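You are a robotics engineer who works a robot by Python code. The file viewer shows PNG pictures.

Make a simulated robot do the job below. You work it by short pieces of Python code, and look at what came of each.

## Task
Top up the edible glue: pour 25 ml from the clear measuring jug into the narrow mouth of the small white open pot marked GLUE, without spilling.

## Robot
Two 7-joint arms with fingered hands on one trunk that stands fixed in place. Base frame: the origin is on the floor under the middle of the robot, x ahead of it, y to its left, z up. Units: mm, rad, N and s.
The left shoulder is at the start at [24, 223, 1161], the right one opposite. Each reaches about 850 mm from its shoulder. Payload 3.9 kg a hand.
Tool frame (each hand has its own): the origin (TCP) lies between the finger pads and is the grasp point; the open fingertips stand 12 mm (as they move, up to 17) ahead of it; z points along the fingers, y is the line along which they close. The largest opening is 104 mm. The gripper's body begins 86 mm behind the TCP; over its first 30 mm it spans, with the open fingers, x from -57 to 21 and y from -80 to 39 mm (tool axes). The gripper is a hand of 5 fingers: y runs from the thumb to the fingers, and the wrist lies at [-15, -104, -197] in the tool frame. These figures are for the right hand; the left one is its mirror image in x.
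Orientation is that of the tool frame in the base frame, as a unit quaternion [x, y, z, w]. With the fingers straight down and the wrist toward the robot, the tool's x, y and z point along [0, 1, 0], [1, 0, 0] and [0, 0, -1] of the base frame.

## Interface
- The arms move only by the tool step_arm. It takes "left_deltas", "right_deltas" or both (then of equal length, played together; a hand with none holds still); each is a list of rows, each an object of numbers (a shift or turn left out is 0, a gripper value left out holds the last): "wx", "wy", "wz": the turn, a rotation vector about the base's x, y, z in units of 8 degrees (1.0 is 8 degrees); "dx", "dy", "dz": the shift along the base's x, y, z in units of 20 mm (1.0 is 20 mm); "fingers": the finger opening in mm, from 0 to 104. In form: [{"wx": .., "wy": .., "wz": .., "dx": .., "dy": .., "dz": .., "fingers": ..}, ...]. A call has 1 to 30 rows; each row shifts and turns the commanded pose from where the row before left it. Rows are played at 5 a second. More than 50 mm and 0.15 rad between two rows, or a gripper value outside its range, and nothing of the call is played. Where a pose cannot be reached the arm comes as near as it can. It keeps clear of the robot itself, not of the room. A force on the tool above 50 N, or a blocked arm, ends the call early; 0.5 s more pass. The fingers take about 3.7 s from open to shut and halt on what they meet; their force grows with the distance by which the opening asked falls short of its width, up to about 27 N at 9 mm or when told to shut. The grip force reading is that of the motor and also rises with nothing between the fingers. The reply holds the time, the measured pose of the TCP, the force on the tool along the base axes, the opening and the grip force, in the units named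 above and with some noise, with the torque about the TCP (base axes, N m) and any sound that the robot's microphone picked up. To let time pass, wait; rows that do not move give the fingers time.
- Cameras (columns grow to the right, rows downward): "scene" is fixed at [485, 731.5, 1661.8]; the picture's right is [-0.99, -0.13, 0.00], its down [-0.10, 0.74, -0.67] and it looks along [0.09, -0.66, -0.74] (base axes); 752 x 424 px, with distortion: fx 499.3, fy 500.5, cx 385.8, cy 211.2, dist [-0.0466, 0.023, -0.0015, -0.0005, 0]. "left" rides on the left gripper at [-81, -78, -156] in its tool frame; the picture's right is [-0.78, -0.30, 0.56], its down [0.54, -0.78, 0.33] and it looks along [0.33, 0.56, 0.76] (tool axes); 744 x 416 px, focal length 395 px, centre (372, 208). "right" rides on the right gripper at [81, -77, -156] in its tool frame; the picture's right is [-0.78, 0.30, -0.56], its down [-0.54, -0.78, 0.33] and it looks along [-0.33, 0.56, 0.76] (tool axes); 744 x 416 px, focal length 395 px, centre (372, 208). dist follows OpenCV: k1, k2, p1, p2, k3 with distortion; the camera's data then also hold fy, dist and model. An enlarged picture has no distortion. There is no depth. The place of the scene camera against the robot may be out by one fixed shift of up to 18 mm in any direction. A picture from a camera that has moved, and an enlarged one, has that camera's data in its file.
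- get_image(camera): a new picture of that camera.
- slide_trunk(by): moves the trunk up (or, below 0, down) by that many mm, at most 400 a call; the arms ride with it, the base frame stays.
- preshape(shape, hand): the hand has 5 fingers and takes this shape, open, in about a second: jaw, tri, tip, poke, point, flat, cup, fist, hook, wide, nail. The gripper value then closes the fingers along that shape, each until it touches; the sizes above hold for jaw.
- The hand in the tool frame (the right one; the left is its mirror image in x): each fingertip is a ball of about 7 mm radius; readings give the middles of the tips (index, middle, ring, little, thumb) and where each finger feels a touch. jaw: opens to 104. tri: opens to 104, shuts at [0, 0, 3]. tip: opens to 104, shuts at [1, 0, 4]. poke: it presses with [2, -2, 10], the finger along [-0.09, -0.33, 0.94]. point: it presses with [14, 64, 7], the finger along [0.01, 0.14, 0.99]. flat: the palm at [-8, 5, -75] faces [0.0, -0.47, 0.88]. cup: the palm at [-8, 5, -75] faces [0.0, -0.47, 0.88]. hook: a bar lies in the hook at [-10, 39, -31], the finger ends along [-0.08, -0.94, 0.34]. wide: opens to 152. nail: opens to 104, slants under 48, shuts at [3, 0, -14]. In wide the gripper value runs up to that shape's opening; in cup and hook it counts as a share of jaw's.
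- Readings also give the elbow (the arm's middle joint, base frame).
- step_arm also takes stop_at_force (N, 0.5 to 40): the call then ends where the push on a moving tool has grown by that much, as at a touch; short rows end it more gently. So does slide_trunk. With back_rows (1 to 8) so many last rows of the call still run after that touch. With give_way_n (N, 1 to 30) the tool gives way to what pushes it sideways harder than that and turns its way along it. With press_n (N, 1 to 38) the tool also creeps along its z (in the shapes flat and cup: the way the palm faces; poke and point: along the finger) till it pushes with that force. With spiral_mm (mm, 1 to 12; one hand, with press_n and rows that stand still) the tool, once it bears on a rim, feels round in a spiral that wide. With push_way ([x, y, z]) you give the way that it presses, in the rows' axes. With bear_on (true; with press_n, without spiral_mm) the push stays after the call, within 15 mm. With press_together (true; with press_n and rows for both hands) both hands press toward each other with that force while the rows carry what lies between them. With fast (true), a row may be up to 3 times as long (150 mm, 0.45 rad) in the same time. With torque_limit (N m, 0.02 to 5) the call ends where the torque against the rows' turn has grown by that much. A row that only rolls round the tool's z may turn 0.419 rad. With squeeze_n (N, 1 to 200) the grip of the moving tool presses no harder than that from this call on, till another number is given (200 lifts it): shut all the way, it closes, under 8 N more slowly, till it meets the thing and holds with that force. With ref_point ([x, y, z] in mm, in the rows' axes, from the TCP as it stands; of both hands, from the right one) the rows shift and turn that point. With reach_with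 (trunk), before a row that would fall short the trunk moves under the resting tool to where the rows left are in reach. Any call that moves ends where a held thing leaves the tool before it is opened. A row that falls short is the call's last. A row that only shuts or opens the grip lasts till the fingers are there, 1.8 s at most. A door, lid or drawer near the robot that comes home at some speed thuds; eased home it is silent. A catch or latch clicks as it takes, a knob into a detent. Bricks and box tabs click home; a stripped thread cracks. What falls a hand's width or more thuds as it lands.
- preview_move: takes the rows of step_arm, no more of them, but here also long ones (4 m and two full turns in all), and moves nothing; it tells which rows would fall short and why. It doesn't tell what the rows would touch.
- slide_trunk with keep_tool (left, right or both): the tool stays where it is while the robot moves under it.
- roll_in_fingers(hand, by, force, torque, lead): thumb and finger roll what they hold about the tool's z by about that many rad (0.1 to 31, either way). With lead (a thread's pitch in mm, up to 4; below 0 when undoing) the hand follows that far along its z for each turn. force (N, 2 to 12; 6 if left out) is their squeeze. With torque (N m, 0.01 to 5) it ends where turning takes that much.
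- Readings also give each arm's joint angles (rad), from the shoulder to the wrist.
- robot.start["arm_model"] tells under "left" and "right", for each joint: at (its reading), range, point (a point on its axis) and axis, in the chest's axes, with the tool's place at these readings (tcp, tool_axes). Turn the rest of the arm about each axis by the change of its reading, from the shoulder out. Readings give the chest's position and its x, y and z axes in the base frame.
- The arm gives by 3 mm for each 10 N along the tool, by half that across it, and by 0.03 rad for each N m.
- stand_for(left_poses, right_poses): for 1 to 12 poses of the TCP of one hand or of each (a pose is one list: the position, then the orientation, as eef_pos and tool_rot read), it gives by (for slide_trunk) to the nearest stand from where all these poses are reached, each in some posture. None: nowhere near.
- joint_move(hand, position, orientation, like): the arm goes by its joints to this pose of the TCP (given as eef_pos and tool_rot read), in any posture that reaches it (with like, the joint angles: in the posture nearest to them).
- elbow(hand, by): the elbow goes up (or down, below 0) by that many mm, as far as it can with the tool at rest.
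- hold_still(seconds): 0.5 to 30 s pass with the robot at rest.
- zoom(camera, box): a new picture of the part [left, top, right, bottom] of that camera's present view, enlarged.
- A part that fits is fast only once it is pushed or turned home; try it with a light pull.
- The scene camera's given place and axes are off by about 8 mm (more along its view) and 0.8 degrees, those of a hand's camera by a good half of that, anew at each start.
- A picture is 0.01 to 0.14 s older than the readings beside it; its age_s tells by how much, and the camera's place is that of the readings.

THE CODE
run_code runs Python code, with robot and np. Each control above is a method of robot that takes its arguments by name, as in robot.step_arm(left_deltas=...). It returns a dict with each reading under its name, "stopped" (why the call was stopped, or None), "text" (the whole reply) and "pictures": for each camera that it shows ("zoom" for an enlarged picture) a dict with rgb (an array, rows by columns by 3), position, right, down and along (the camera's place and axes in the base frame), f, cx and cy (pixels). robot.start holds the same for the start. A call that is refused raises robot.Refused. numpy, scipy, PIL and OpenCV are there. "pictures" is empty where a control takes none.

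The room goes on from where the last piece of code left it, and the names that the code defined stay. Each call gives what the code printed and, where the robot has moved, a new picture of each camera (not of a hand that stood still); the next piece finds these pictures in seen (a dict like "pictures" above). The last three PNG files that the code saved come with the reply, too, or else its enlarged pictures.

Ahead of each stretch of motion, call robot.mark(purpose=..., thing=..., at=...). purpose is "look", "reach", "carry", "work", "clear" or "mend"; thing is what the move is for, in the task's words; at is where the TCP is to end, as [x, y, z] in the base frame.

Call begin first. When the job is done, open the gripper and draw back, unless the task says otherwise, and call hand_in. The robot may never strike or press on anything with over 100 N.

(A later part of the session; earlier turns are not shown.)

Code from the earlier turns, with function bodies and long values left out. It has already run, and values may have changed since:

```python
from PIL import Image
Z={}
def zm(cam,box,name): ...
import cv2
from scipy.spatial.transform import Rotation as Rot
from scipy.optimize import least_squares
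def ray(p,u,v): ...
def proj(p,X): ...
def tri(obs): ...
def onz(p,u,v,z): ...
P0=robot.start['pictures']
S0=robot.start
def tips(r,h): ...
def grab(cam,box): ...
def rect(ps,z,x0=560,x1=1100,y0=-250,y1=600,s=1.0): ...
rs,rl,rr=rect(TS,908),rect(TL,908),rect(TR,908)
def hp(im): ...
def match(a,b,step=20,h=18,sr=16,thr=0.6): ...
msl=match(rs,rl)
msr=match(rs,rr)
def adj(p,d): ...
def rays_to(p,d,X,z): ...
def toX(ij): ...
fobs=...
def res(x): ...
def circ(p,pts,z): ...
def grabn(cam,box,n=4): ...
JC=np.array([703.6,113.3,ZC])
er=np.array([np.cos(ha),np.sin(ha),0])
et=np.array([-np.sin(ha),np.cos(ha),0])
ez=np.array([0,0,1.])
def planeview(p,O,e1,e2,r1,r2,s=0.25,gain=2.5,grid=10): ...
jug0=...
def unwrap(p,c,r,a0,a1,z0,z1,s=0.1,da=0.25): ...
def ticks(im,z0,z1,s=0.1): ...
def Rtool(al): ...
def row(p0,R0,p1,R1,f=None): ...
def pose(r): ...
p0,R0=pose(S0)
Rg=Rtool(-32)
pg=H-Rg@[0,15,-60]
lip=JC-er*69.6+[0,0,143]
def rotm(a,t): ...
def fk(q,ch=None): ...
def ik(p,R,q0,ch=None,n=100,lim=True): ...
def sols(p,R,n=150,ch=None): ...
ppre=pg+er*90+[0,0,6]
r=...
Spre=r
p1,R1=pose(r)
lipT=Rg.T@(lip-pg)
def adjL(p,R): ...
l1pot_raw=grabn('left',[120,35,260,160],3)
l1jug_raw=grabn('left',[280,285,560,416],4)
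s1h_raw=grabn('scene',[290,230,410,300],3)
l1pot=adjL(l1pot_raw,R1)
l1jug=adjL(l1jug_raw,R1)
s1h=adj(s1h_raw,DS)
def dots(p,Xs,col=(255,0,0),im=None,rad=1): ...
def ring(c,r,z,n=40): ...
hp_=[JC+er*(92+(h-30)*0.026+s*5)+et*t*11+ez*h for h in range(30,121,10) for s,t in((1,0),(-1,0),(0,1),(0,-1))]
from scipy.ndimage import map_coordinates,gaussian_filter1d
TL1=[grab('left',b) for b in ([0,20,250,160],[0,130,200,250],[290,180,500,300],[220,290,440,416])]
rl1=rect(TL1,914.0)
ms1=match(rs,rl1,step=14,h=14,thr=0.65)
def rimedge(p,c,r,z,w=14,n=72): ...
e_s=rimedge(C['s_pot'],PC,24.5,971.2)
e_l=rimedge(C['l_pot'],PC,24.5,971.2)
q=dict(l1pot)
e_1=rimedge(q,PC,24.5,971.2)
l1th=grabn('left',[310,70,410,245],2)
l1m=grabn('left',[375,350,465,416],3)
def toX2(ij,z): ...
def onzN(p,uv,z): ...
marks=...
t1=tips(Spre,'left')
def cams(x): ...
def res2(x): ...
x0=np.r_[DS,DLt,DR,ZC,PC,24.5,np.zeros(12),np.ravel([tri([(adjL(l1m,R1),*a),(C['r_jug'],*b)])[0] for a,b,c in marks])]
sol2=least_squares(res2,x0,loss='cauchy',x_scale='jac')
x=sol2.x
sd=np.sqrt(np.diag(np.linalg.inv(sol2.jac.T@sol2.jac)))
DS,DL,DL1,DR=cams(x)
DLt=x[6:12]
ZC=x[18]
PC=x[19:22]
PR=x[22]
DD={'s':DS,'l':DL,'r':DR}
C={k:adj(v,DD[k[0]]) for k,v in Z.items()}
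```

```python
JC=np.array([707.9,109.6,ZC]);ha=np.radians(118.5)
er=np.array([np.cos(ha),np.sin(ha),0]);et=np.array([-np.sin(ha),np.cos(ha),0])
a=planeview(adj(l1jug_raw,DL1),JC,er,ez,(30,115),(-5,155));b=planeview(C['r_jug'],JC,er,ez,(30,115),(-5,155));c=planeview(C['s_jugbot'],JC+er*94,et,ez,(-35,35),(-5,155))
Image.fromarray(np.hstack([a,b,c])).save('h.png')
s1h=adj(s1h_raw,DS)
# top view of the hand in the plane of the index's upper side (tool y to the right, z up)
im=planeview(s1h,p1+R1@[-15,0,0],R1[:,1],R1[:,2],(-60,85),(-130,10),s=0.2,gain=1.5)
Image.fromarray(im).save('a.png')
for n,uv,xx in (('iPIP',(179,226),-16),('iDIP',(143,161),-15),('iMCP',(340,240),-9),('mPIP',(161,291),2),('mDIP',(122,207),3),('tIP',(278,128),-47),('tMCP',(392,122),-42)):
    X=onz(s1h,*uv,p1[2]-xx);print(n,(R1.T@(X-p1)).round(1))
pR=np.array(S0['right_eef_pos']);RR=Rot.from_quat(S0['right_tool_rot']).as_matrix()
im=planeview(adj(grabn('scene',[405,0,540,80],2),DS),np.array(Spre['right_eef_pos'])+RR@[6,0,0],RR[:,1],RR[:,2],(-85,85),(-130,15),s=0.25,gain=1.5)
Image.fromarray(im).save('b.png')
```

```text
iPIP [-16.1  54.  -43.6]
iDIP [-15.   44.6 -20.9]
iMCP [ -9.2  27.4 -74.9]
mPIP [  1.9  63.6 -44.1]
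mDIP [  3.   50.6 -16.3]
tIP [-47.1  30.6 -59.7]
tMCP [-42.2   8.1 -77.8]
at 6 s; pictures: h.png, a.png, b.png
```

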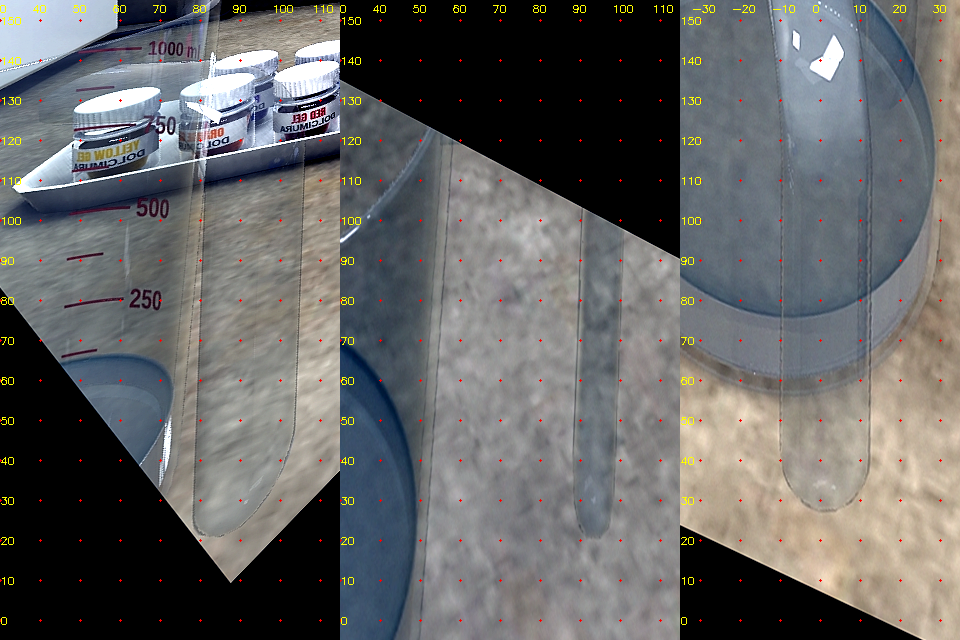

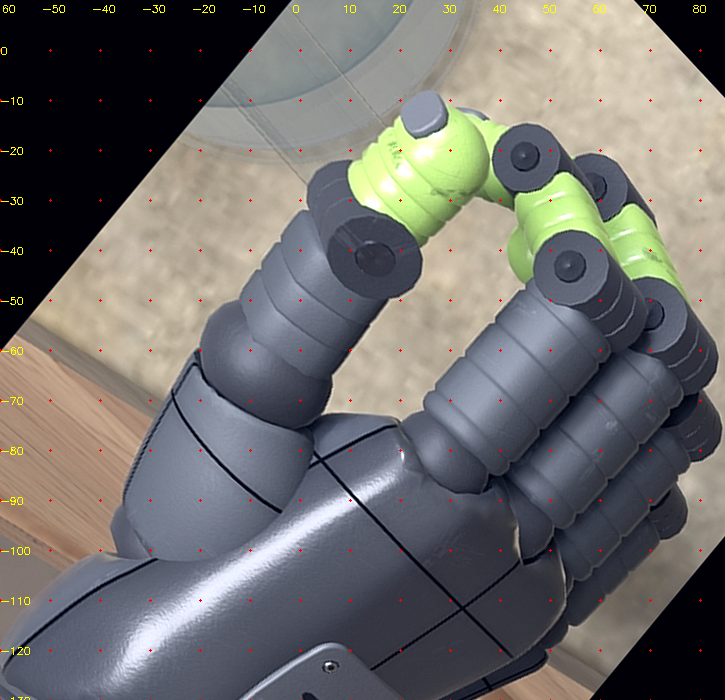

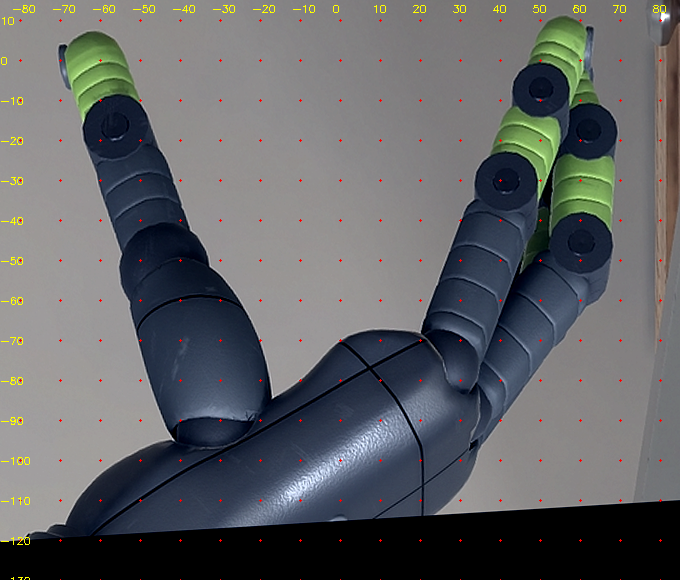

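```python
ha=np.radians(118.8);er=np.array([np.cos(ha),np.sin(ha),0]);et=np.array([-np.sin(ha),np.cos(ha),0])
H=JC+er*94.7;H[2]=1015
def gpose(beta,hy,hz):
    R=Rtool(np.degrees(ha)-180+beta);return H-R@[0,hy,hz],R
CMD=[ppre.copy(),Rg.copy(),104.]
def seg(pb,Rb,n,f=None,ease=True,start=None):
    pa,Ra,fa=start or CMD
    w=Rot.from_matrix(Rb@Ra.T).as_rotvec();out=[]
    for i in range(1,n+1):
        s=i/n
        if ease:s=0.5*s+0.5*(s*s*(3-2*s))
        out.append((pa+(pb-pa)*s,Rot.from_rotvec(w*s).as_matrix()@Ra,fa if f is None else fa+(f-fa)*i/n))
    return out
def torows(W):
    rows=[];a=CMD
    for b in W:
        rows.append(row(a[0],a[1],b[0],b[1],b[2] if abs(b[2]-a[2])>1e-6 else None));a=b
    return rows
def show(r):
    print('stopped',r['stopped'])
    print('\n'.join(l for l in r['text'].split('\n') if not l.startswith(('right_','chest axes','trunk'))))
def play(W,quiet=False,**kw):
    global CMD
    r=robot.step_arm(left_deltas=torows(W),**kw)
    CMD=[W[-1][0].copy(),W[-1][1].copy(),W[-1][2]]
    if r['stopped']: CMD[:2]=pose(r)
    if not quiet:show(r)
    return r
def topview(r,name='a.png',xx=-15):
    p,R=pose(r);c=proj(adj(P0['scene'],DS),p+R@[0,10,-40])[0]
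    s=adj(grabn('scene',[int(c[0]-55),int(c[1]-45),int(c[0]+55),int(c[1]+45)],2),DS)
    im=planeview(s,p+R@[xx,0,0],R[:,1],R[:,2],(-60,85),(-110,20),s=0.2,gain=1.5)
    Image.fromarray(im).save(name);return s
pa,Ra=gpose(22,6,-65);pa=pa+er*40
robot.mark(purpose='reach',thing='handle of the clear measuring jug',at=[float(v) for v in gpose(22,8,-65)[0].round()])
r=play(seg(pa,Ra,8,f=76),stop_at_force=6)
Sa=r;sa=topview(r)
```

```text
stopped None
time_s: 8.7
left_eef_pos: [690.4, 181.7, 1015.0]
left_tool_rot: [0.235, 0.668, -0.238, 0.664]
left_wrist_force: [-0.2, 0.5, 0.5]
left_moment: [-0.04, 0.01, 0.01]
left_finger_gap: 28.9
left_grip_force: 0.0
left_shape: hook
left_fingertips: [[-7.8, 18.9, -24.1], [9.6, 21.7, -18.7], [27.2, 16.8, -24.8], [45.0, 9.5, -37.8], [-48.7, 48.3, -41.4]]
left_joint angles: [0.995, 0.707, -1.148, 1.576, 2.674, 0.733, 0.016]
left_elbow: [241.0, 421.1, 1017.0]
left joints allow a turn about the tool's z of: [4.887, -0.175]
chest position: [-13.8, 0.2, 1161.9]
at 9 s; pictures: scene, left, a.png
```

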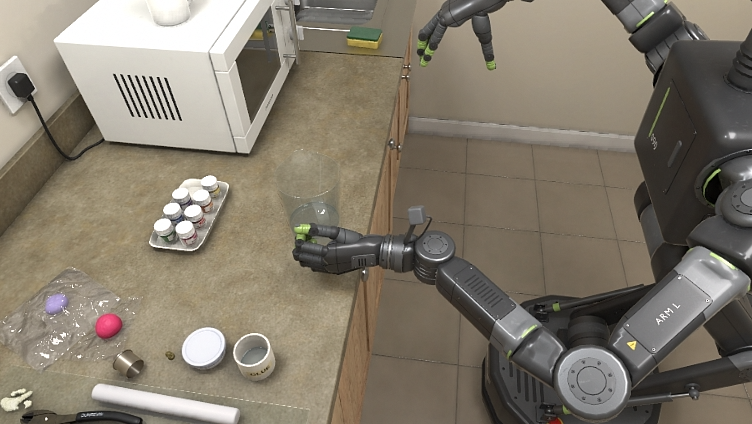

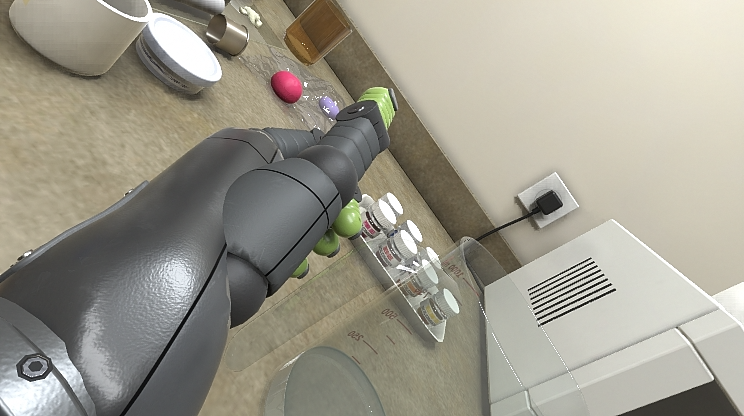

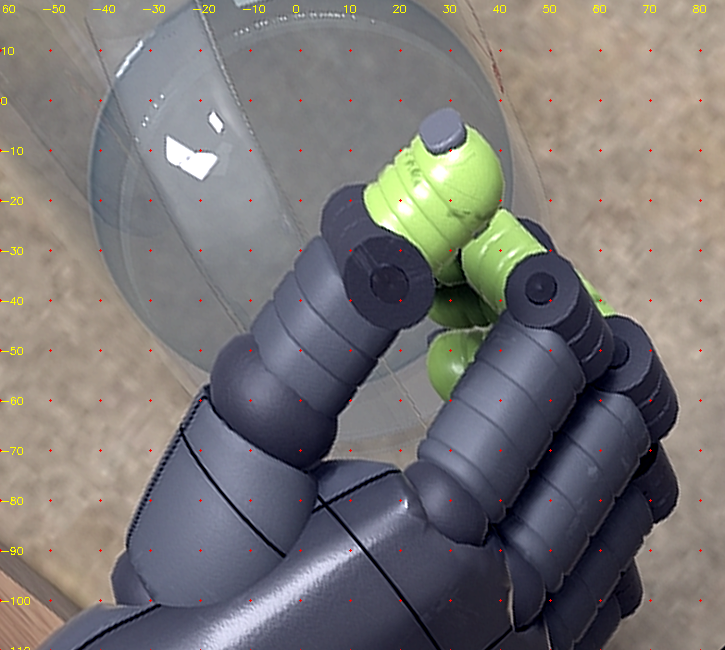

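```python
W=[]
for hy,hz,f in ((-10.5,-32,76),(-11.5,-38,76),(-11.5,-45,76),(-9.5,-52,76),(-6,-58,76),(-1,-62,70),(3,-63.5,62),(4.5,-64,54)):
    W.append((*gpose(22,hy,hz),f))
pG,RG=gpose(22,4.5,-64)
for f in (44,34,24,14,0,0,0,0): W.append((pG,RG,f))
robot.mark(purpose='reach',thing='handle of the clear measuring jug',at=[float(v) for v in pG.round()])
r=play(W)
Sg=r;sg=topview(r)
zm('right',[0,0,320,150],'r_g');zm('left',[200,150,680,416],'l_g')
```

```text
stopped None
time_s: 14.0
left_eef_pos: [708.9, 148.2, 1015.1]
left_tool_rot: [0.238, 0.665, -0.237, 0.667]
left_wrist_force: [0.1, -0.6, 0.1]
left_mean force: [-0.19, 0.47, 0.38]
left_moment: [-0.06, -0.01, -0.02]
left_finger_gap: 10.0
left_grip_force: 11.1
left_shape: hook
left_fingertips: [[-5.9, 4.6, -46.5], [10.0, 3.5, -43.5], [27.0, 2.1, -46.5], [44.0, 2.8, -49.4], [-48.7, 47.9, -41.6]]
left_touch: [-, -, -, [44.1, 3.1, -54.0], [-21.5, -0.4, -64.2]]
left_joint angles: [1.019, 0.597, -1.152, 1.484, 2.655, 0.742, -0.002]
left_elbow: [261.4, 389.6, 1008.5]
left joints allow a turn about the tool's z of: [2.443, -0.175]
chest position: [-13.7, 0.1, 1161.9]
r_g {'position': array([ 385.6,   25.8, 1355.7]), 'right': array([ 0.2973, -0.7757,  0.5567]), 'down': array([-0.7768, -0.5355, -0.3314]), 'along': array([ 0.5552, -0.334 , -0.7617]), 'f': 917.6, 'cx': 864.9, 'cy': 483.6, 'age_s': 0.029, 'rgb': (416, 744, 3)}
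l_g {'position': array([ 538.5,  185.9, 1097.1]), 'right': array([ 0.2414, -0.5803,  0.7777]), 'down': array([-0.2322, -0.8128, -0.5343]), 'along': array([ 0.9422, -0.0516, -0.331 ]), 'f': 611.8, 'cx': 266.6, 'cy': 93.6, 'age_s': 0.046, 'rgb': (416, 744, 3)}
at 14 s; pictures: scene, left, a.png, r_g.png, l_g.png
```

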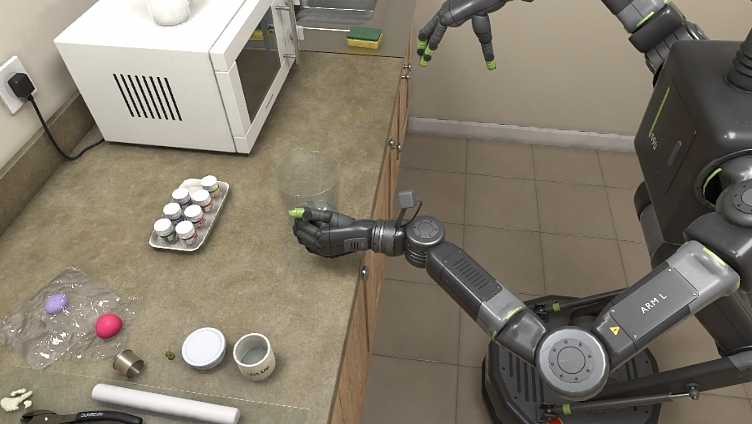

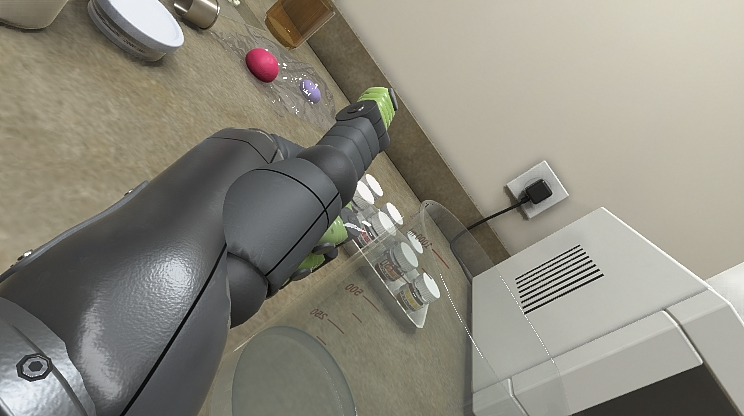

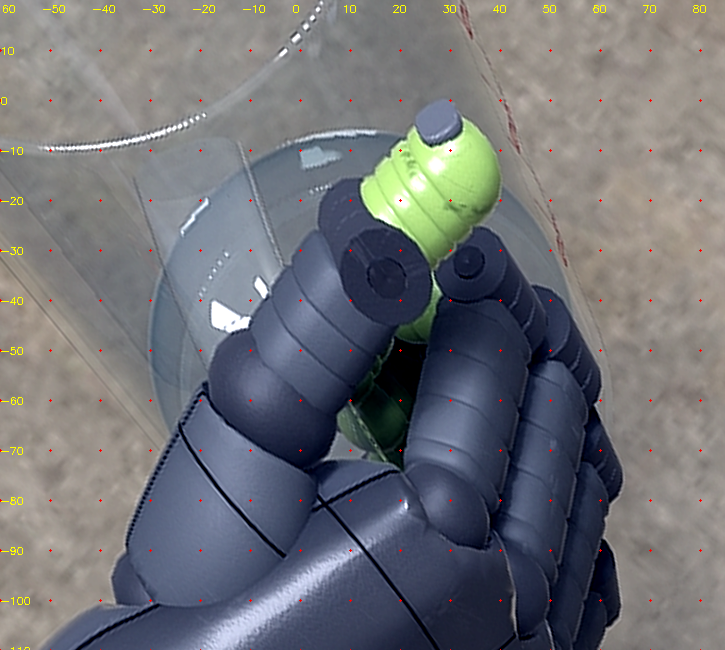

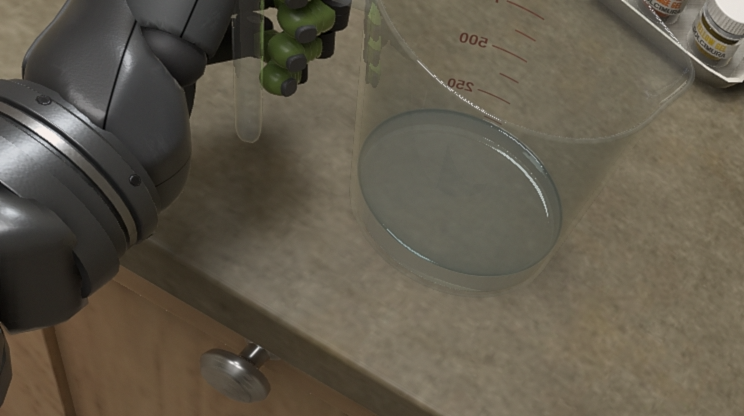

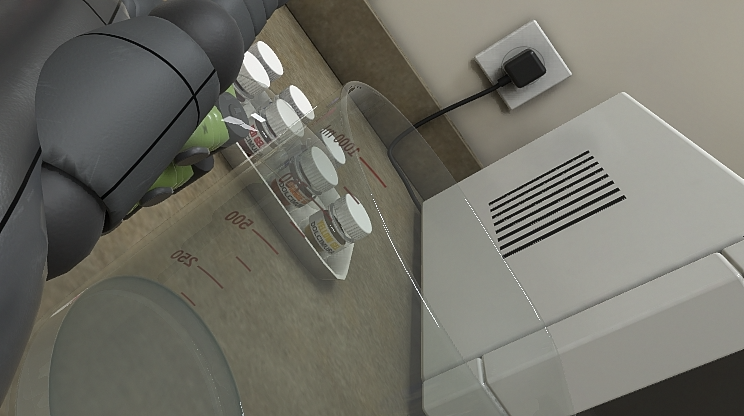

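```python
r=robot.hold_still(seconds=1.5);show(r)
zm('right',[40,0,180,75],'r_g')
```

```text
stopped None
time_s: 15.5
left_eef_pos: [709.2, 147.9, 1015.1]
left_tool_rot: [0.238, 0.665, -0.237, 0.667]
left_wrist_force: [0.0, 0.1, 0.7]
left_mean force: [0.23, -0.2, 0.19]
left_moment: [-0.05, -0.03, -0.03]
left_finger_gap: 7.8
left_grip_force: 20.6
left_shape: hook
left_fingertips: [[-7.0, 4.6, -49.6], [10.4, 3.3, -48.1], [27.1, 2.8, -50.1], [44.0, 1.1, -49.4], [-48.7, 47.9, -41.6]]
left_touch: [[-8.0, 5.2, -56.5], -, [26.8, 4.1, -54.7], [44.0, 2.4, -55.2], [-21.8, 0.3, -65.2]]
left_joint angles: [1.019, 0.595, -1.152, 1.482, 2.651, 0.742, -0.002]
left_elbow: [261.4, 389.6, 1008.5]
chest position: [-13.7, -0.0, 1161.9]
r_g {'position': array([ 385.6,   25.7, 1355.7]), 'right': array([ 0.2973, -0.7757,  0.5566]), 'down': array([-0.7768, -0.5355, -0.3315]), 'along': array([ 0.5552, -0.3339, -0.7617]), 'f': 2097.5, 'cx': 1764.3, 'cy': 1105.4, 'age_s': 0.025, 'rgb': (416, 744, 3)}
at 15 s; pictures: scene, r_g.png
```

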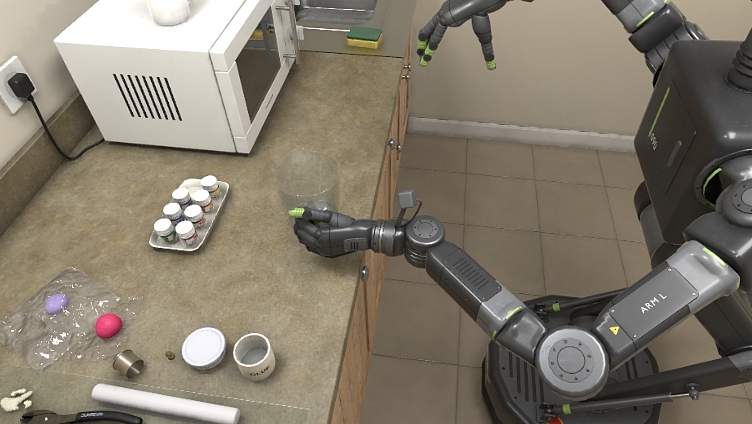

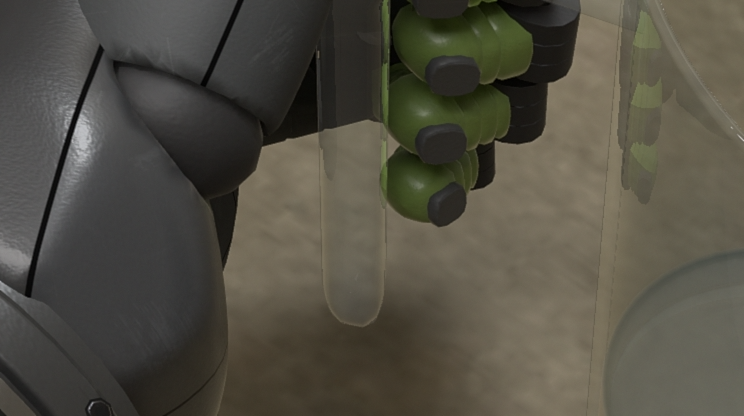

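```python
Sg=r
LB=[290,190,590,416]
lg0=grabn('left',LB,2);rg0=grabn('right',[130,0,310,130],2);sg0=grabn('scene',[268,140,352,215],2)
robot.mark(purpose='carry',thing='clear measuring jug',at=[float(v) for v in (pG+[0,10,45]).round()])
W=[(pG+[0,dy,dz],RG,0) for dy,dz in ((0,2),(0,6),(0,12),(1,20),(3,29),(6,38),(10,45))]
r=play(W);Sl=r
lg1=grabn('left',LB,2)
Image.fromarray(lg0['rgb']).save('a.png');Image.fromarray(lg1['rgb']).save('b.png')
zm('right',[0,0,320,150],'r_g')
```

```text
stopped None
time_s: 17.4
left_eef_pos: [707.8, 158.6, 1061.1]
left_tool_rot: [0.238, 0.665, -0.237, 0.666]
left_wrist_force: [-0.2, 0.0, -3.1]
left_moment: [0.09, 0.01, 0.03]
left_finger_gap: 2.5
left_grip_force: 27.6
left_shape: hook
left_fingertips: [[-7.2, 3.8, -55.5], [9.8, 2.5, -58.1], [26.8, 1.4, -58.4], [45.0, 1.5, -54.7], [-50.5, 48.5, -42.6]]
left_touch: [[-9.5, 0.8, -62.1], [7.8, -0.2, -65.6], -, -, [-20.5, -2.5, -67.2]]
left_joint angles: [1.108, 0.651, -1.168, 1.553, 2.8, 0.77, -0.089]
left_elbow: [264.9, 408.4, 1038.0]
left joints allow a turn about the tool's z of: [4.887, 0.0]
chest position: [-13.1, 1.2, 1162.4]
r_g {'position': array([ 385.6,   26.2, 1355.8]), 'right': array([ 0.2973, -0.7755,  0.5569]), 'down': array([-0.7766, -0.5358, -0.3314]), 'along': array([ 0.5554, -0.334 , -0.7615]), 'f': 917.6, 'cx': 864.9, 'cy': 483.6, 'age_s': 0.054, 'rgb': (416, 744, 3)}
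at 17 s; pictures: scene, left, a.png, b.png, r_g.png
```

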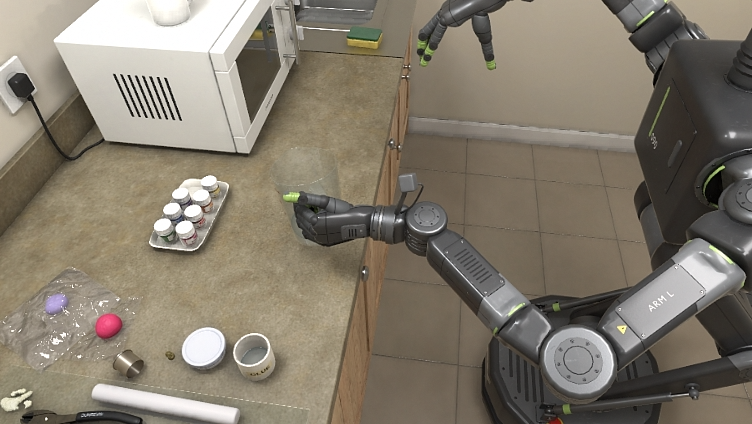

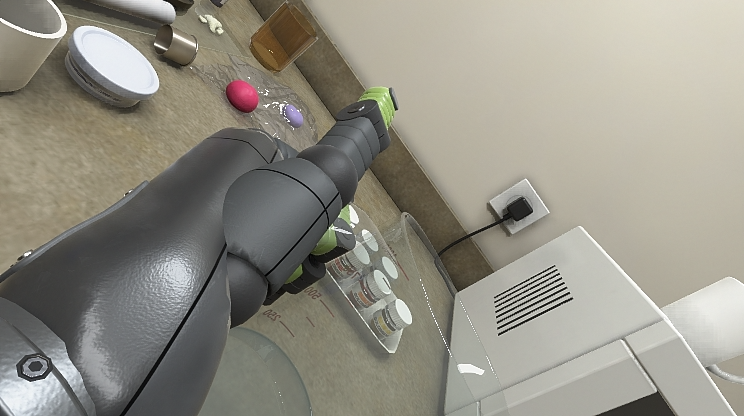

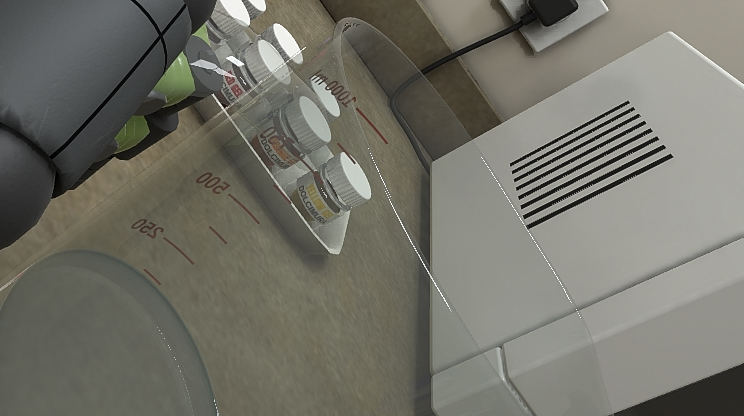

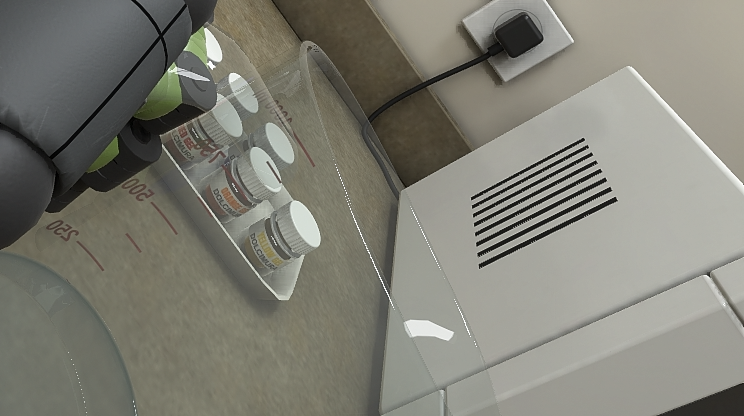

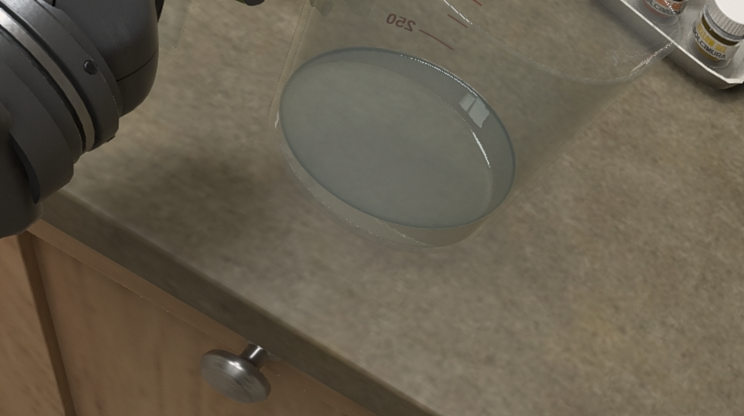

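```python
def enh(p,g=2.2):
    im=p['rgb'].astype(float);m=np.median(im.reshape(-1,3),axis=0)
    return np.clip((im-m)*g+128,0,255).astype(np.uint8)
l2m=grabn('left',[290,240,430,345],3);s2=grabn('scene',[266,135,350,215],5);r2=grabn('right',[110,0,300,110],3)
Image.fromarray(l2m['rgb']).save('a.png');Image.fromarray(enh(s2)).save('b.png')
st0=dict(jug0['st']);st0.update({k:adj(P0['scene'],DS)[k] for k in ('position','right','down','along')})
rt0=dict(jug0['rt']);rt0.update({k:adj(P0['right'],DR)[k] for k in ('position','right','down','along')})
a=planeview(st0,JC+[0,0,144.2],-er,-et,(-65,78),(-65,65),s=0.25);b=planeview(rt0,JC+[0,0,144.2],-er,-et,(-30,78),(-65,65),s=0.25)
Image.fromarray(np.hstack([a,b])).save('c.png')
```

```text
at 17 s; pictures: a.png, b.png, c.png
```

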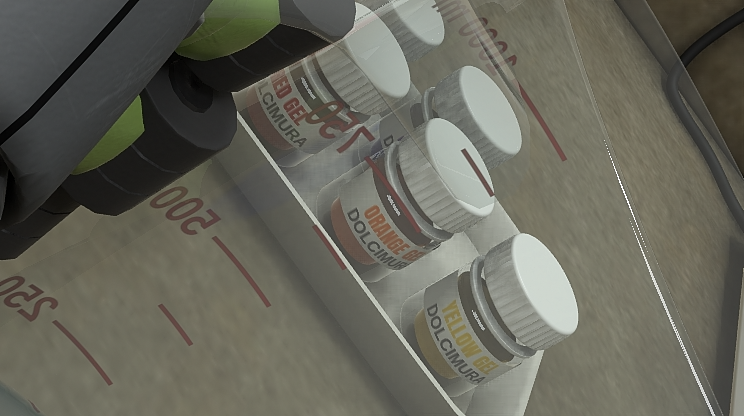

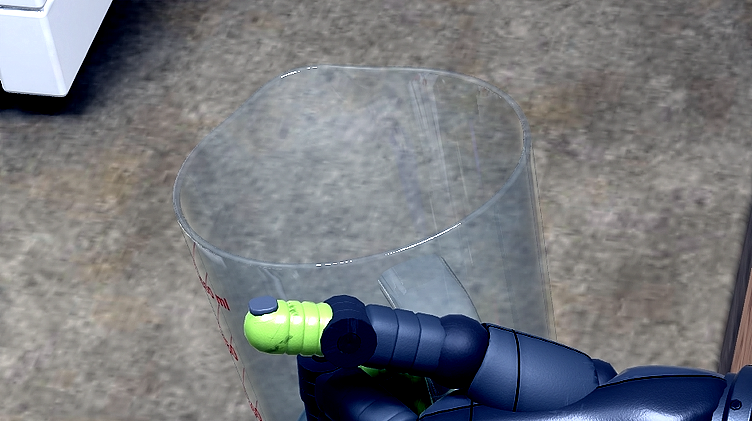

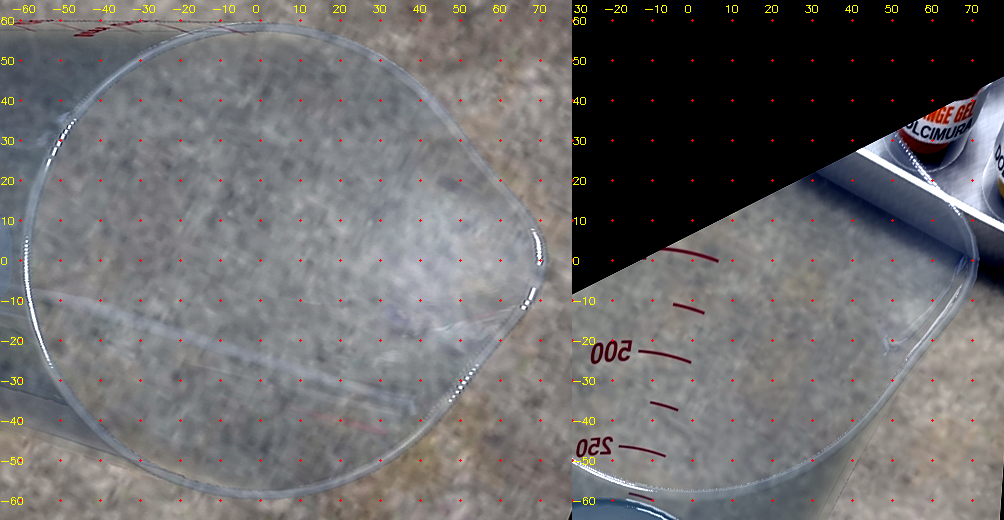

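```python
RJ0=np.c_[-er,-et,ez];HJ=144.0
MK=(sol2.x[35:].reshape(-1,3)-JC)@RJ0
print(MK.round(1),np.degrees(np.arctan2(MK[:,1],MK[:,0])),np.hypot(MK[:,0],MK[:,1]))
def rout(h): return 53.05+(h-36.6)*0.0612
def rin(h): return rout(h)-2.4
hs=np.arange(0,144,0.05);vv=np.cumsum(np.pi*rin(hs)**2)*0.05/1000
v250,v500=np.interp([36.6,67.0],hs,vv);print('250..500',v500-v250)
def markh(v): return float(np.interp(v250+(v-250)/250*(v500-v250),vv,hs))
print([round(markh(v),1) for v in (0,125,250,500,750,1000)])
def mk(v,end):
    h=markh(v);a=np.radians(86.5 if end==0 else 68.9);return np.array([rout(h)*np.cos(a),rout(h)*np.sin(a),h])
ph=np.radians(np.arange(-180,180,0.25))
rr_=58.6+11.7*np.exp(-(ph/np.radians(17.5))**2)
RIM=np.c_[rr_*np.cos(ph),rr_*np.sin(ph),np.full(len(ph),HJ)]
LIP=np.array([70.0,0,HJ])
def curved(uv,pts):
    out=[]
    for q in pts:
        d=uv-q;k=np.argmin((d*d).sum(1));t=uv[(k+1)%len(uv)]-uv[k-1];t/=np.linalg.norm(t)+1e-9
        out.append(d[k,0]*t[1]-d[k,1]*t[0])
    return np.array(out)
def fitjug(r,pts,rims,init,prior=None):
    p,R=pose(r)
    def TT(x): return p+R@(init[0]+x[:3]),R@init[1]@Rot.from_rotvec(x[3:]).as_matrix()
    def f(x):
        o,Q=TT(x);res=[]
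        for cam,X,uv,w in pts:
            Xw=o+Q@X;res.append((proj(cam,Xw)[0]-uv)*((Xw-cam['position'])@cam['along'])/cam['f']/w)
        for cam,uvs,w in rims:
            Xw=o+RIM@Q.T;res.append(curved(proj(cam,Xw),np.array(uvs,float))*((Xw.mean(0)-cam['position'])@cam['along'])/cam['f']/w)
        if prior:res+=[x[:3]/prior[0],x[3:]/prior[1]]
        return np.concatenate(res)
    s=least_squares(f,np.zeros(6),x_scale=[1,1,1,.01,.01,.01],loss='soft_l1')
    o,Q=TT(s.x);print('res',s.fun.round(1))
    print('base',o.round(1),'lip',(o+Q@LIP).round(1),'ZYX',Rot.from_matrix(Q).as_euler('ZYX',degrees=True).round(1),'lip in tool',(R.T@(o+Q@LIP-p)).round(1))
    return R.T@(o-p),R.T@Q
def drawjug(cam,r,J,im=None):
    p,R=pose(r);o=p+R@J[0];Q=R@J[1]
    X=np.vstack([RIM[::20],[mk(v,e) for v in (250,500,750,1000) for e in (0,1)],ring([0,0],50.5,1),[[-(93.3+(h-30)*.024),0,h] for h in range(25,120,10)]])
    return dots(cam,o+X@Q.T,col=(255,255,0),im=im)
p2,R2=pose(Sl)
cl=adjL(l2m,R2);cl2=adjL(lg1,R2);cs=adj(s2,DS);cr=adj(Z['r_g'],DR)
J0=(RG.T@(JC-pG),RG.T@RJ0)
pts=[(cl,mk(250,0),(55,321),.3),(cl,mk(250,1),(111,385),.3),(cl,mk(500,0),(214,237),.3),(cl,mk(500,1),(270,306),.3),(cl,mk(1000,1),(565,160),.3),(cl,mk(1000,0),(518,82),.3),(cr,mk(250,0),(420,28),.5),(cr,mk(250,1),(452,47),.5)]
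J=fitjug(Sl,pts,[],J0,prior=(30,.3))
rims=[(cs,[(176,200),(200,243),(260,263),(333,264),(400,251),(460,225),(515,178),(527,140),(500,92),(440,72),(380,70),(315,68),(290,73),(245,105),(200,146)],.5),(cl2,[(335,160),(360,232),(392,304),(413,208),(470,341),(308,46)],.5)]
J=fitjug(Sl,pts,rims,J)
Image.fromarray(drawjug(cs,Sl,J,enh(cs))).save('a.png');Image.fromarray(drawjug(cl2,Sl,J)).save('b.png');Image.fromarray(drawjug(cr,Sl,J,enh(cr))).save('c.png')
```

```text
[[ 3.3 52.9 36.6]
 [19.2 49.5 36.6]
 [ 3.3 54.8 67. ]
 [19.7 51.2 67. ]] [86.43619778 68.7676845  86.57785169 68.96359328] [52.99718927 53.09036302 54.90214521 54.90116734]
250..500 254.13414355027442
[3.8, 20.5, 36.6, 67.0, 95.4, 122.1]
res [ 0.4 -0.4  0.  -1.1  0.6  0.3 -0.7 -0.1  0.7  0.2 -0.5 -0.4 -1.3  4.1  0.3  5.1  0.6  0.2 -0.8 -0.2  0.7  0.2]
base [693.1 139.5 938.4] lip [ 750.6   60.3 1065.1] ZYX [-57.3  11.7  -2.3] lip in tool [ -4.  -49.   95.4]
res [-0.2  1.3  0.4 -1.1  0.9  1.6  0.4 -0.4  3.9 -1.   2.3 -0.3 -4.8  4.  -2.6  3.8 -0.2  0.6 -0.9 -1.  -0.2 -0.1  0.5  0.   1.9  1.6  1.2  2.1  1.1
 -0.9  0.3 -0.4  0.7  0.   0.5 -2.2  4.6]
base [691.5 137.5 939.4] lip [ 750.5   60.3 1066.7] ZYX [-54.2  11.4  -1.1] lip in tool [ -5.6 -49.1  95.3]
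at 17 s; pictures: a.png, b.png, c.png
```

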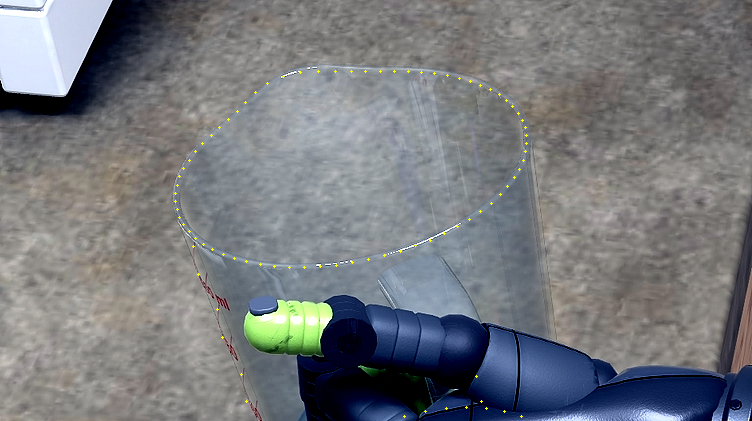

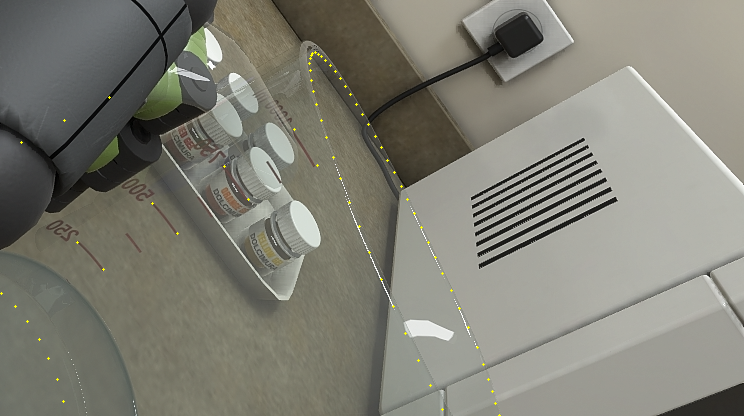

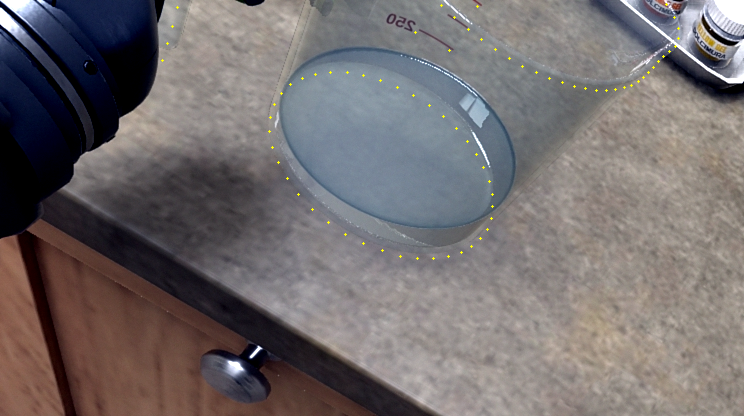

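```python
gx,gy,gz=np.meshgrid(np.arange(-60,72,.8),np.arange(0.4,60,.8),np.arange(3.9,144,.8),indexing='ij')
def vols(hsp,pw):
    a=np.arctan2(gy,gx);sp=lambda h:11*np.clip((h-(144-hsp))/hsp,0,1)**pw
    m=np.hypot(gx,gy)<rin(gz)-0.4+sp(gz)*np.exp(-(a/np.radians(17.5))**2)
    X,Zz=gx[m],gz[m];out=[]
    for t in range(56,82,2):
        s,c=np.sin(np.radians(t)),np.cos(np.radians(t));hh=Zz*c-X*s
        prof=hs*c-(rin(hs)-0.4+sp(hs))*s
        out.append((t,round((hh<prof[-1]).sum()*2*.512/1000),round((hh<prof.max()).sum()*2*.512/1000)))
    return out
print(vols(25,2));print(vols(40,1.5))
def jugpose(lipw,yaw,pitch,roll=0,Jx=None):
    Jx=Jx or J
    Q=Rot.from_euler('ZYX',[yaw,pitch,roll],degrees=True).as_matrix();o=np.array(lipw)-Q@LIP
    R=Q@Jx[1].T;return o-R@Jx[0],R
def jugof(p,R,Jx=None):
    Jx=Jx or J
    o=p+R@Jx[0];Q=R@Jx[1];return o+Q@LIP,Rot.from_matrix(Q).as_euler('ZYX',degrees=True)
SH=np.vstack([ring([0,0],rout(h),h,60) for h in range(0,145,4)]+[RIM[::6]*[1.02,1.02,1]]+[[59+12*(h-110)/34,0,h] for h in range(110,145,2)])
def clear(p,R):
    X=p+R@J[0]+SH@(R@J[1]).T
    dr=np.maximum(np.hypot(*(X[:,:2]-PC[:2]).T)-28,0);dz=np.maximum(X[:,2]-PC[2],0)
    return round(X[:,2].min()-ZC,1),round(np.hypot(dr,dz).min(),1)
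l0,e0=jugof(*CMD[:2]);AZ=3.0
l1=np.array([722,409,1018.]);e1=np.array([AZ,50,0])
W=[];N=26
for i in range(1,N+1):
    s=i/N;s=s*s*(3-2*s)
    e=e0+(e1-e0)*np.array([s,s*s,s]);l=l0+(l1-l0)*s+np.array([25,0,35])*np.sin(np.pi*s)
    W.append((*jugpose(l,*e),0))
for w in W[::3]+[W[-1]]:print(w[0].round(),clear(*w[:2]))
W2=[(*jugpose([727,409.5,z],AZ,t),0) for t,z in ((60,992),(66,980),(72,978),(80,978))]
print([clear(*w[:2]) for w in W2])
print(robot.preview_move(left_deltas=torows(W+W2))['text'])
```

```text
[(56, 349, 359), (58, 305, 319), (60, 263, 282), (62, 223, 247), (64, 186, 214), (66, 152, 183), (68, 120, 155), (70, 91, 129), (72, 66, 105), (74, 44, 83), (76, 25, 63), (78, 12, 46), (80, 3, 31)]
[(56, 350, 350), (58, 306, 306), (60, 264, 264), (62, 224, 224), (64, 187, 187), (66, 152, 153), (68, 120, 124), (70, 91, 99), (72, 66, 78), (74, 44, 61), (76, 25, 45), (78, 12, 33), (80, 3, 23)]
[ 709.  160. 1060.] (np.float64(16.7), np.float64(195.7))
[ 706.  178. 1064.] (np.float64(20.5), np.float64(178.6))
[ 700.  212. 1072.] (np.float64(27.6), np.float64(145.9))
[ 691.  255. 1082.] (np.float64(34.7), np.float64(104.9))
[ 678.  300. 1089.] (np.float64(37.5), np.float64(68.2))
[ 662.  344. 1090.] (np.float64(35.0), np.float64(48.8))
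[ 648.  382. 1086.] (np.float64(30.6), np.float64(43.9))
[ 639.  411. 1082.] (np.float64(28.4), np.float64(42.3))
[ 636.  427. 1079.] (np.float64(28.2), np.float64(41.3))
[ 636.  428. 1079.] (np.float64(28.3), np.float64(41.0))
[(np.float64(24.7), np.float64(19.8)), (np.float64(27.1), np.float64(10.5)), (np.float64(39.9), np.float64(9.6)), (np.float64(60.0), np.float64(9.6))]
every row is in reach
left fingertips at the last pose, as now bent (base frame): [[669.0, 420.0, 1127.0], [653.0, 417.0, 1122.0], [637.0, 416.0, 1116.0], [622.0, 416.0, 1107.0], [708.0, 467.0, 1141.0]]
at 17 s; pictures: scene
```

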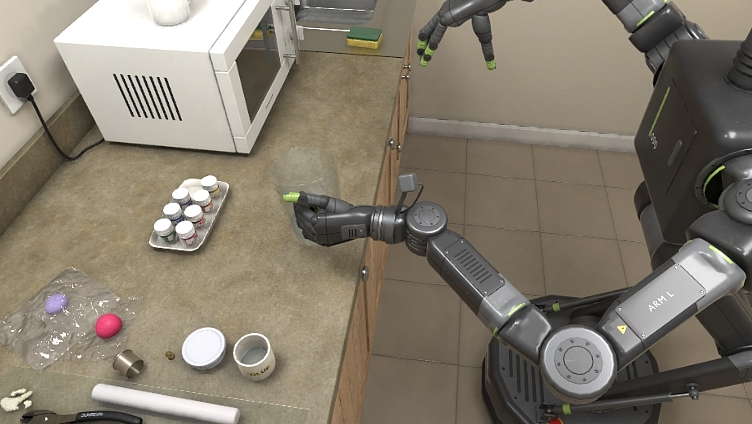

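```python
robot.mark(purpose='carry',thing='clear measuring jug',at=[float(v) for v in W[-1][0].round()])
r=play(W);S3=r
p3,R3=pose(r);print(jugof(p3,R3))
l3m=grabn('left',[290,240,430,345],3);l3=grabn('left',[330,196,640,416],4);s3=grabn('scene',[215,270,400,410],4)
cl2=adjL(l3,R3);cs=adj(s3,DS)
Image.fromarray(l3m['rgb']).save('a.png')
Image.fromarray(dots(cl2,ring(PC,PR,PC[2]),im=drawjug(cl2,r,J))).save('b.png')
Image.fromarray(drawjug(cs,r,J,enh(cs,1.5))).save('c.png')
```

```text
stopped None
time_s: 22.9
left_eef_pos: [634.9, 427.1, 1078.3]
left_tool_rot: [-0.071, 0.891, 0.132, 0.428]
left_wrist_force: [0.1, -0.8, -3.2]
left_moment: [0.08, -0.09, 0.01]
left_finger_gap: 0.0
left_grip_force: 26.8
left_shape: hook
left_fingertips: [[-7.2, 1.7, -57.4], [9.7, 0.7, -60.6], [26.7, -1.0, -63.9], [43.7, 1.7, -64.9], [-50.5, 48.5, -42.6]]
left_touch: [[-8.9, -1.1, -61.8], [7.3, -2.4, -66.3], [24.0, -2.8, -69.9], -, [-21.3, -4.5, -68.7]]
left_joint angles: [0.942, 0.396, -0.314, 1.539, 2.618, 1.714, -1.271]
left_elbow: [274.1, 344.6, 984.0]
left joints allow a turn about the tool's z of: [1.047, -4.363]
chest position: [-13.4, 1.0, 1162.1]
(array([ 721.0800156 ,  408.53922241, 1017.08773623]), array([ 3.30588628, 50.00313938,  0.14364441]))
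at 23 s; pictures: scene, left, a.png, b.png, c.png
```

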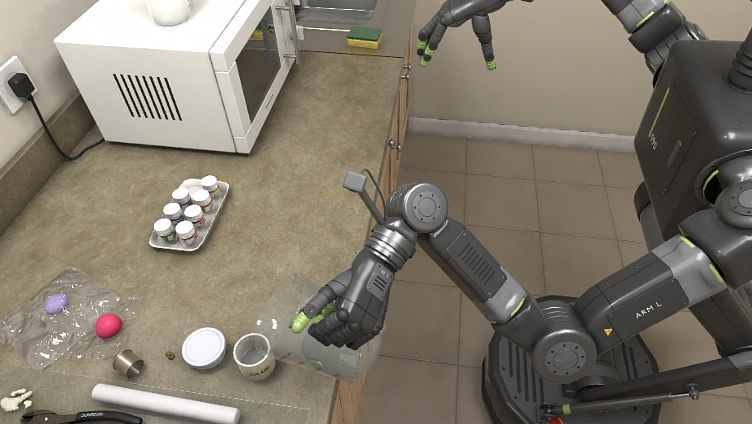

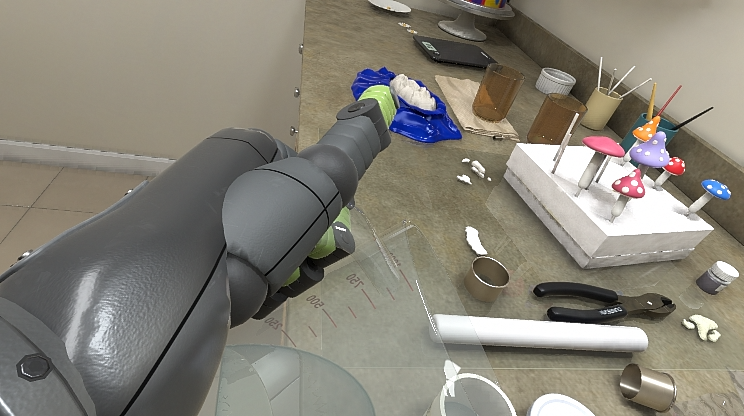

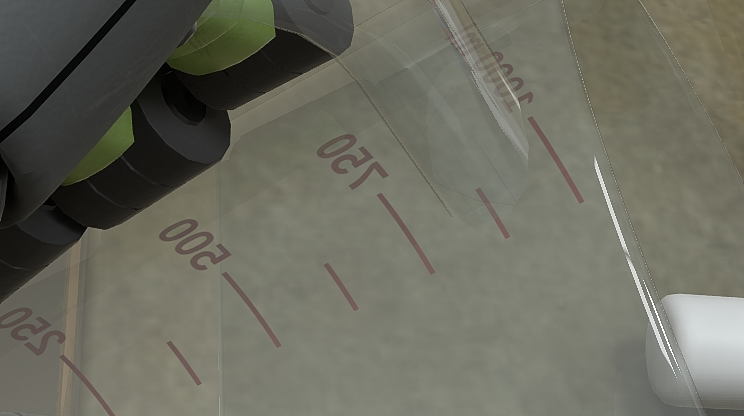

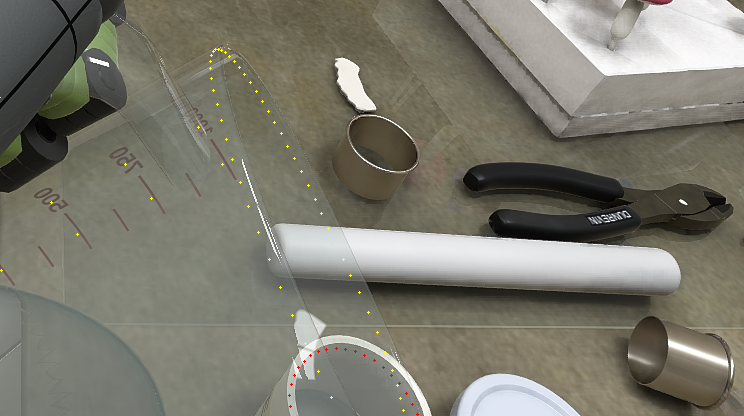

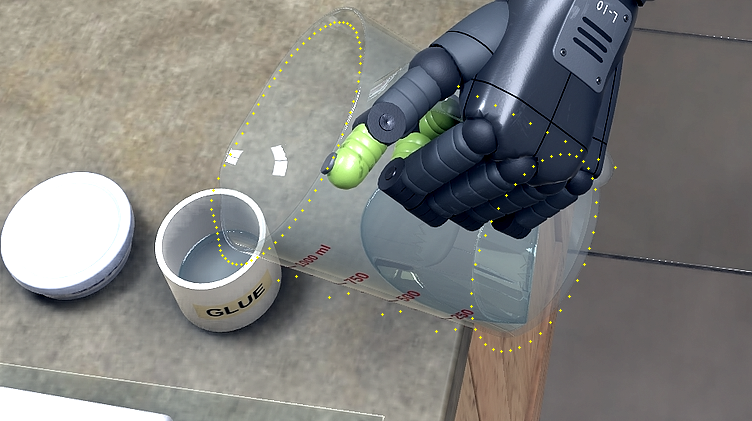

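```python
cl=adjL(l3m,R3)
pts=[(cl,mk(250,0),(62,355),.3),(cl,mk(500,0),(224,273),.3),(cl,mk(500,1),(279,347),.3),(cl,mk(750,0),(380,194),.3),(cl,mk(750,1),(433,273),.3),(cl,mk(1000,1),(582,203),.3),(cl,mk(1000,0),(531,118),.3)]
J3=fitjug(S3,pts,[],J,prior=(30,.3))
s3b=grabn('scene',[235,272,345,372],5);csb=adj(s3b,DS)
Image.fromarray(enh(csb,2)).save('a.png')
s3c=grabn('scene',[262,328,372,392],4);csc=adj(s3c,DS)
Image.fromarray(enh(csc,1.5)).save('b.png')
Image.fromarray(enh(cl2,1.8)).save('c.png')
for Jx in (J0,J,J3):
    print([(Jx[0]+Jx[1]@[-(93.3+(h-30)*.024),0,h]).round(1) for h in (30,60,90,115)],(Jx[1]@[0,1,0]).round(2))
```

```text
res [ 0.3 -0.1  0.   0.1 -0.5 -0.1 -0.   0.2 -0.2  0.3  0.2 -0.3  0.1 -0.1 -0.1 -0.  -0.  -0.  -0.  -0.4]
base [566.5 398.9 980.4] lip [ 721.6  398.5 1020.1] ZYX [-8.4 49.3 -8.9] lip in tool [ -8.2 -58.3  90.8]
[array([ 73.1,   4. , -62.7]), array([ 43.1,   4.2, -63.4]), array([ 13.1,   4.5, -64. ]), array([-11.9,   4.7, -64.6])] [0.   0.93 0.37]
[array([ 73.7,  -4.3, -81.8]), array([ 44.2,  -5.1, -76.6]), array([ 14.6,  -5.8, -71.4]), array([-10. ,  -6.5, -67. ])] [0.02 0.97 0.25]
[array([ 72.3,   6.8, -79.3]), array([ 42.8,   6.2, -74.1]), array([ 13.2,   5.6, -68.9]), array([-11.4,   5.1, -64.6])] [0.05 0.93 0.38]
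at 23 s; pictures: a.png, b.png, c.png
```

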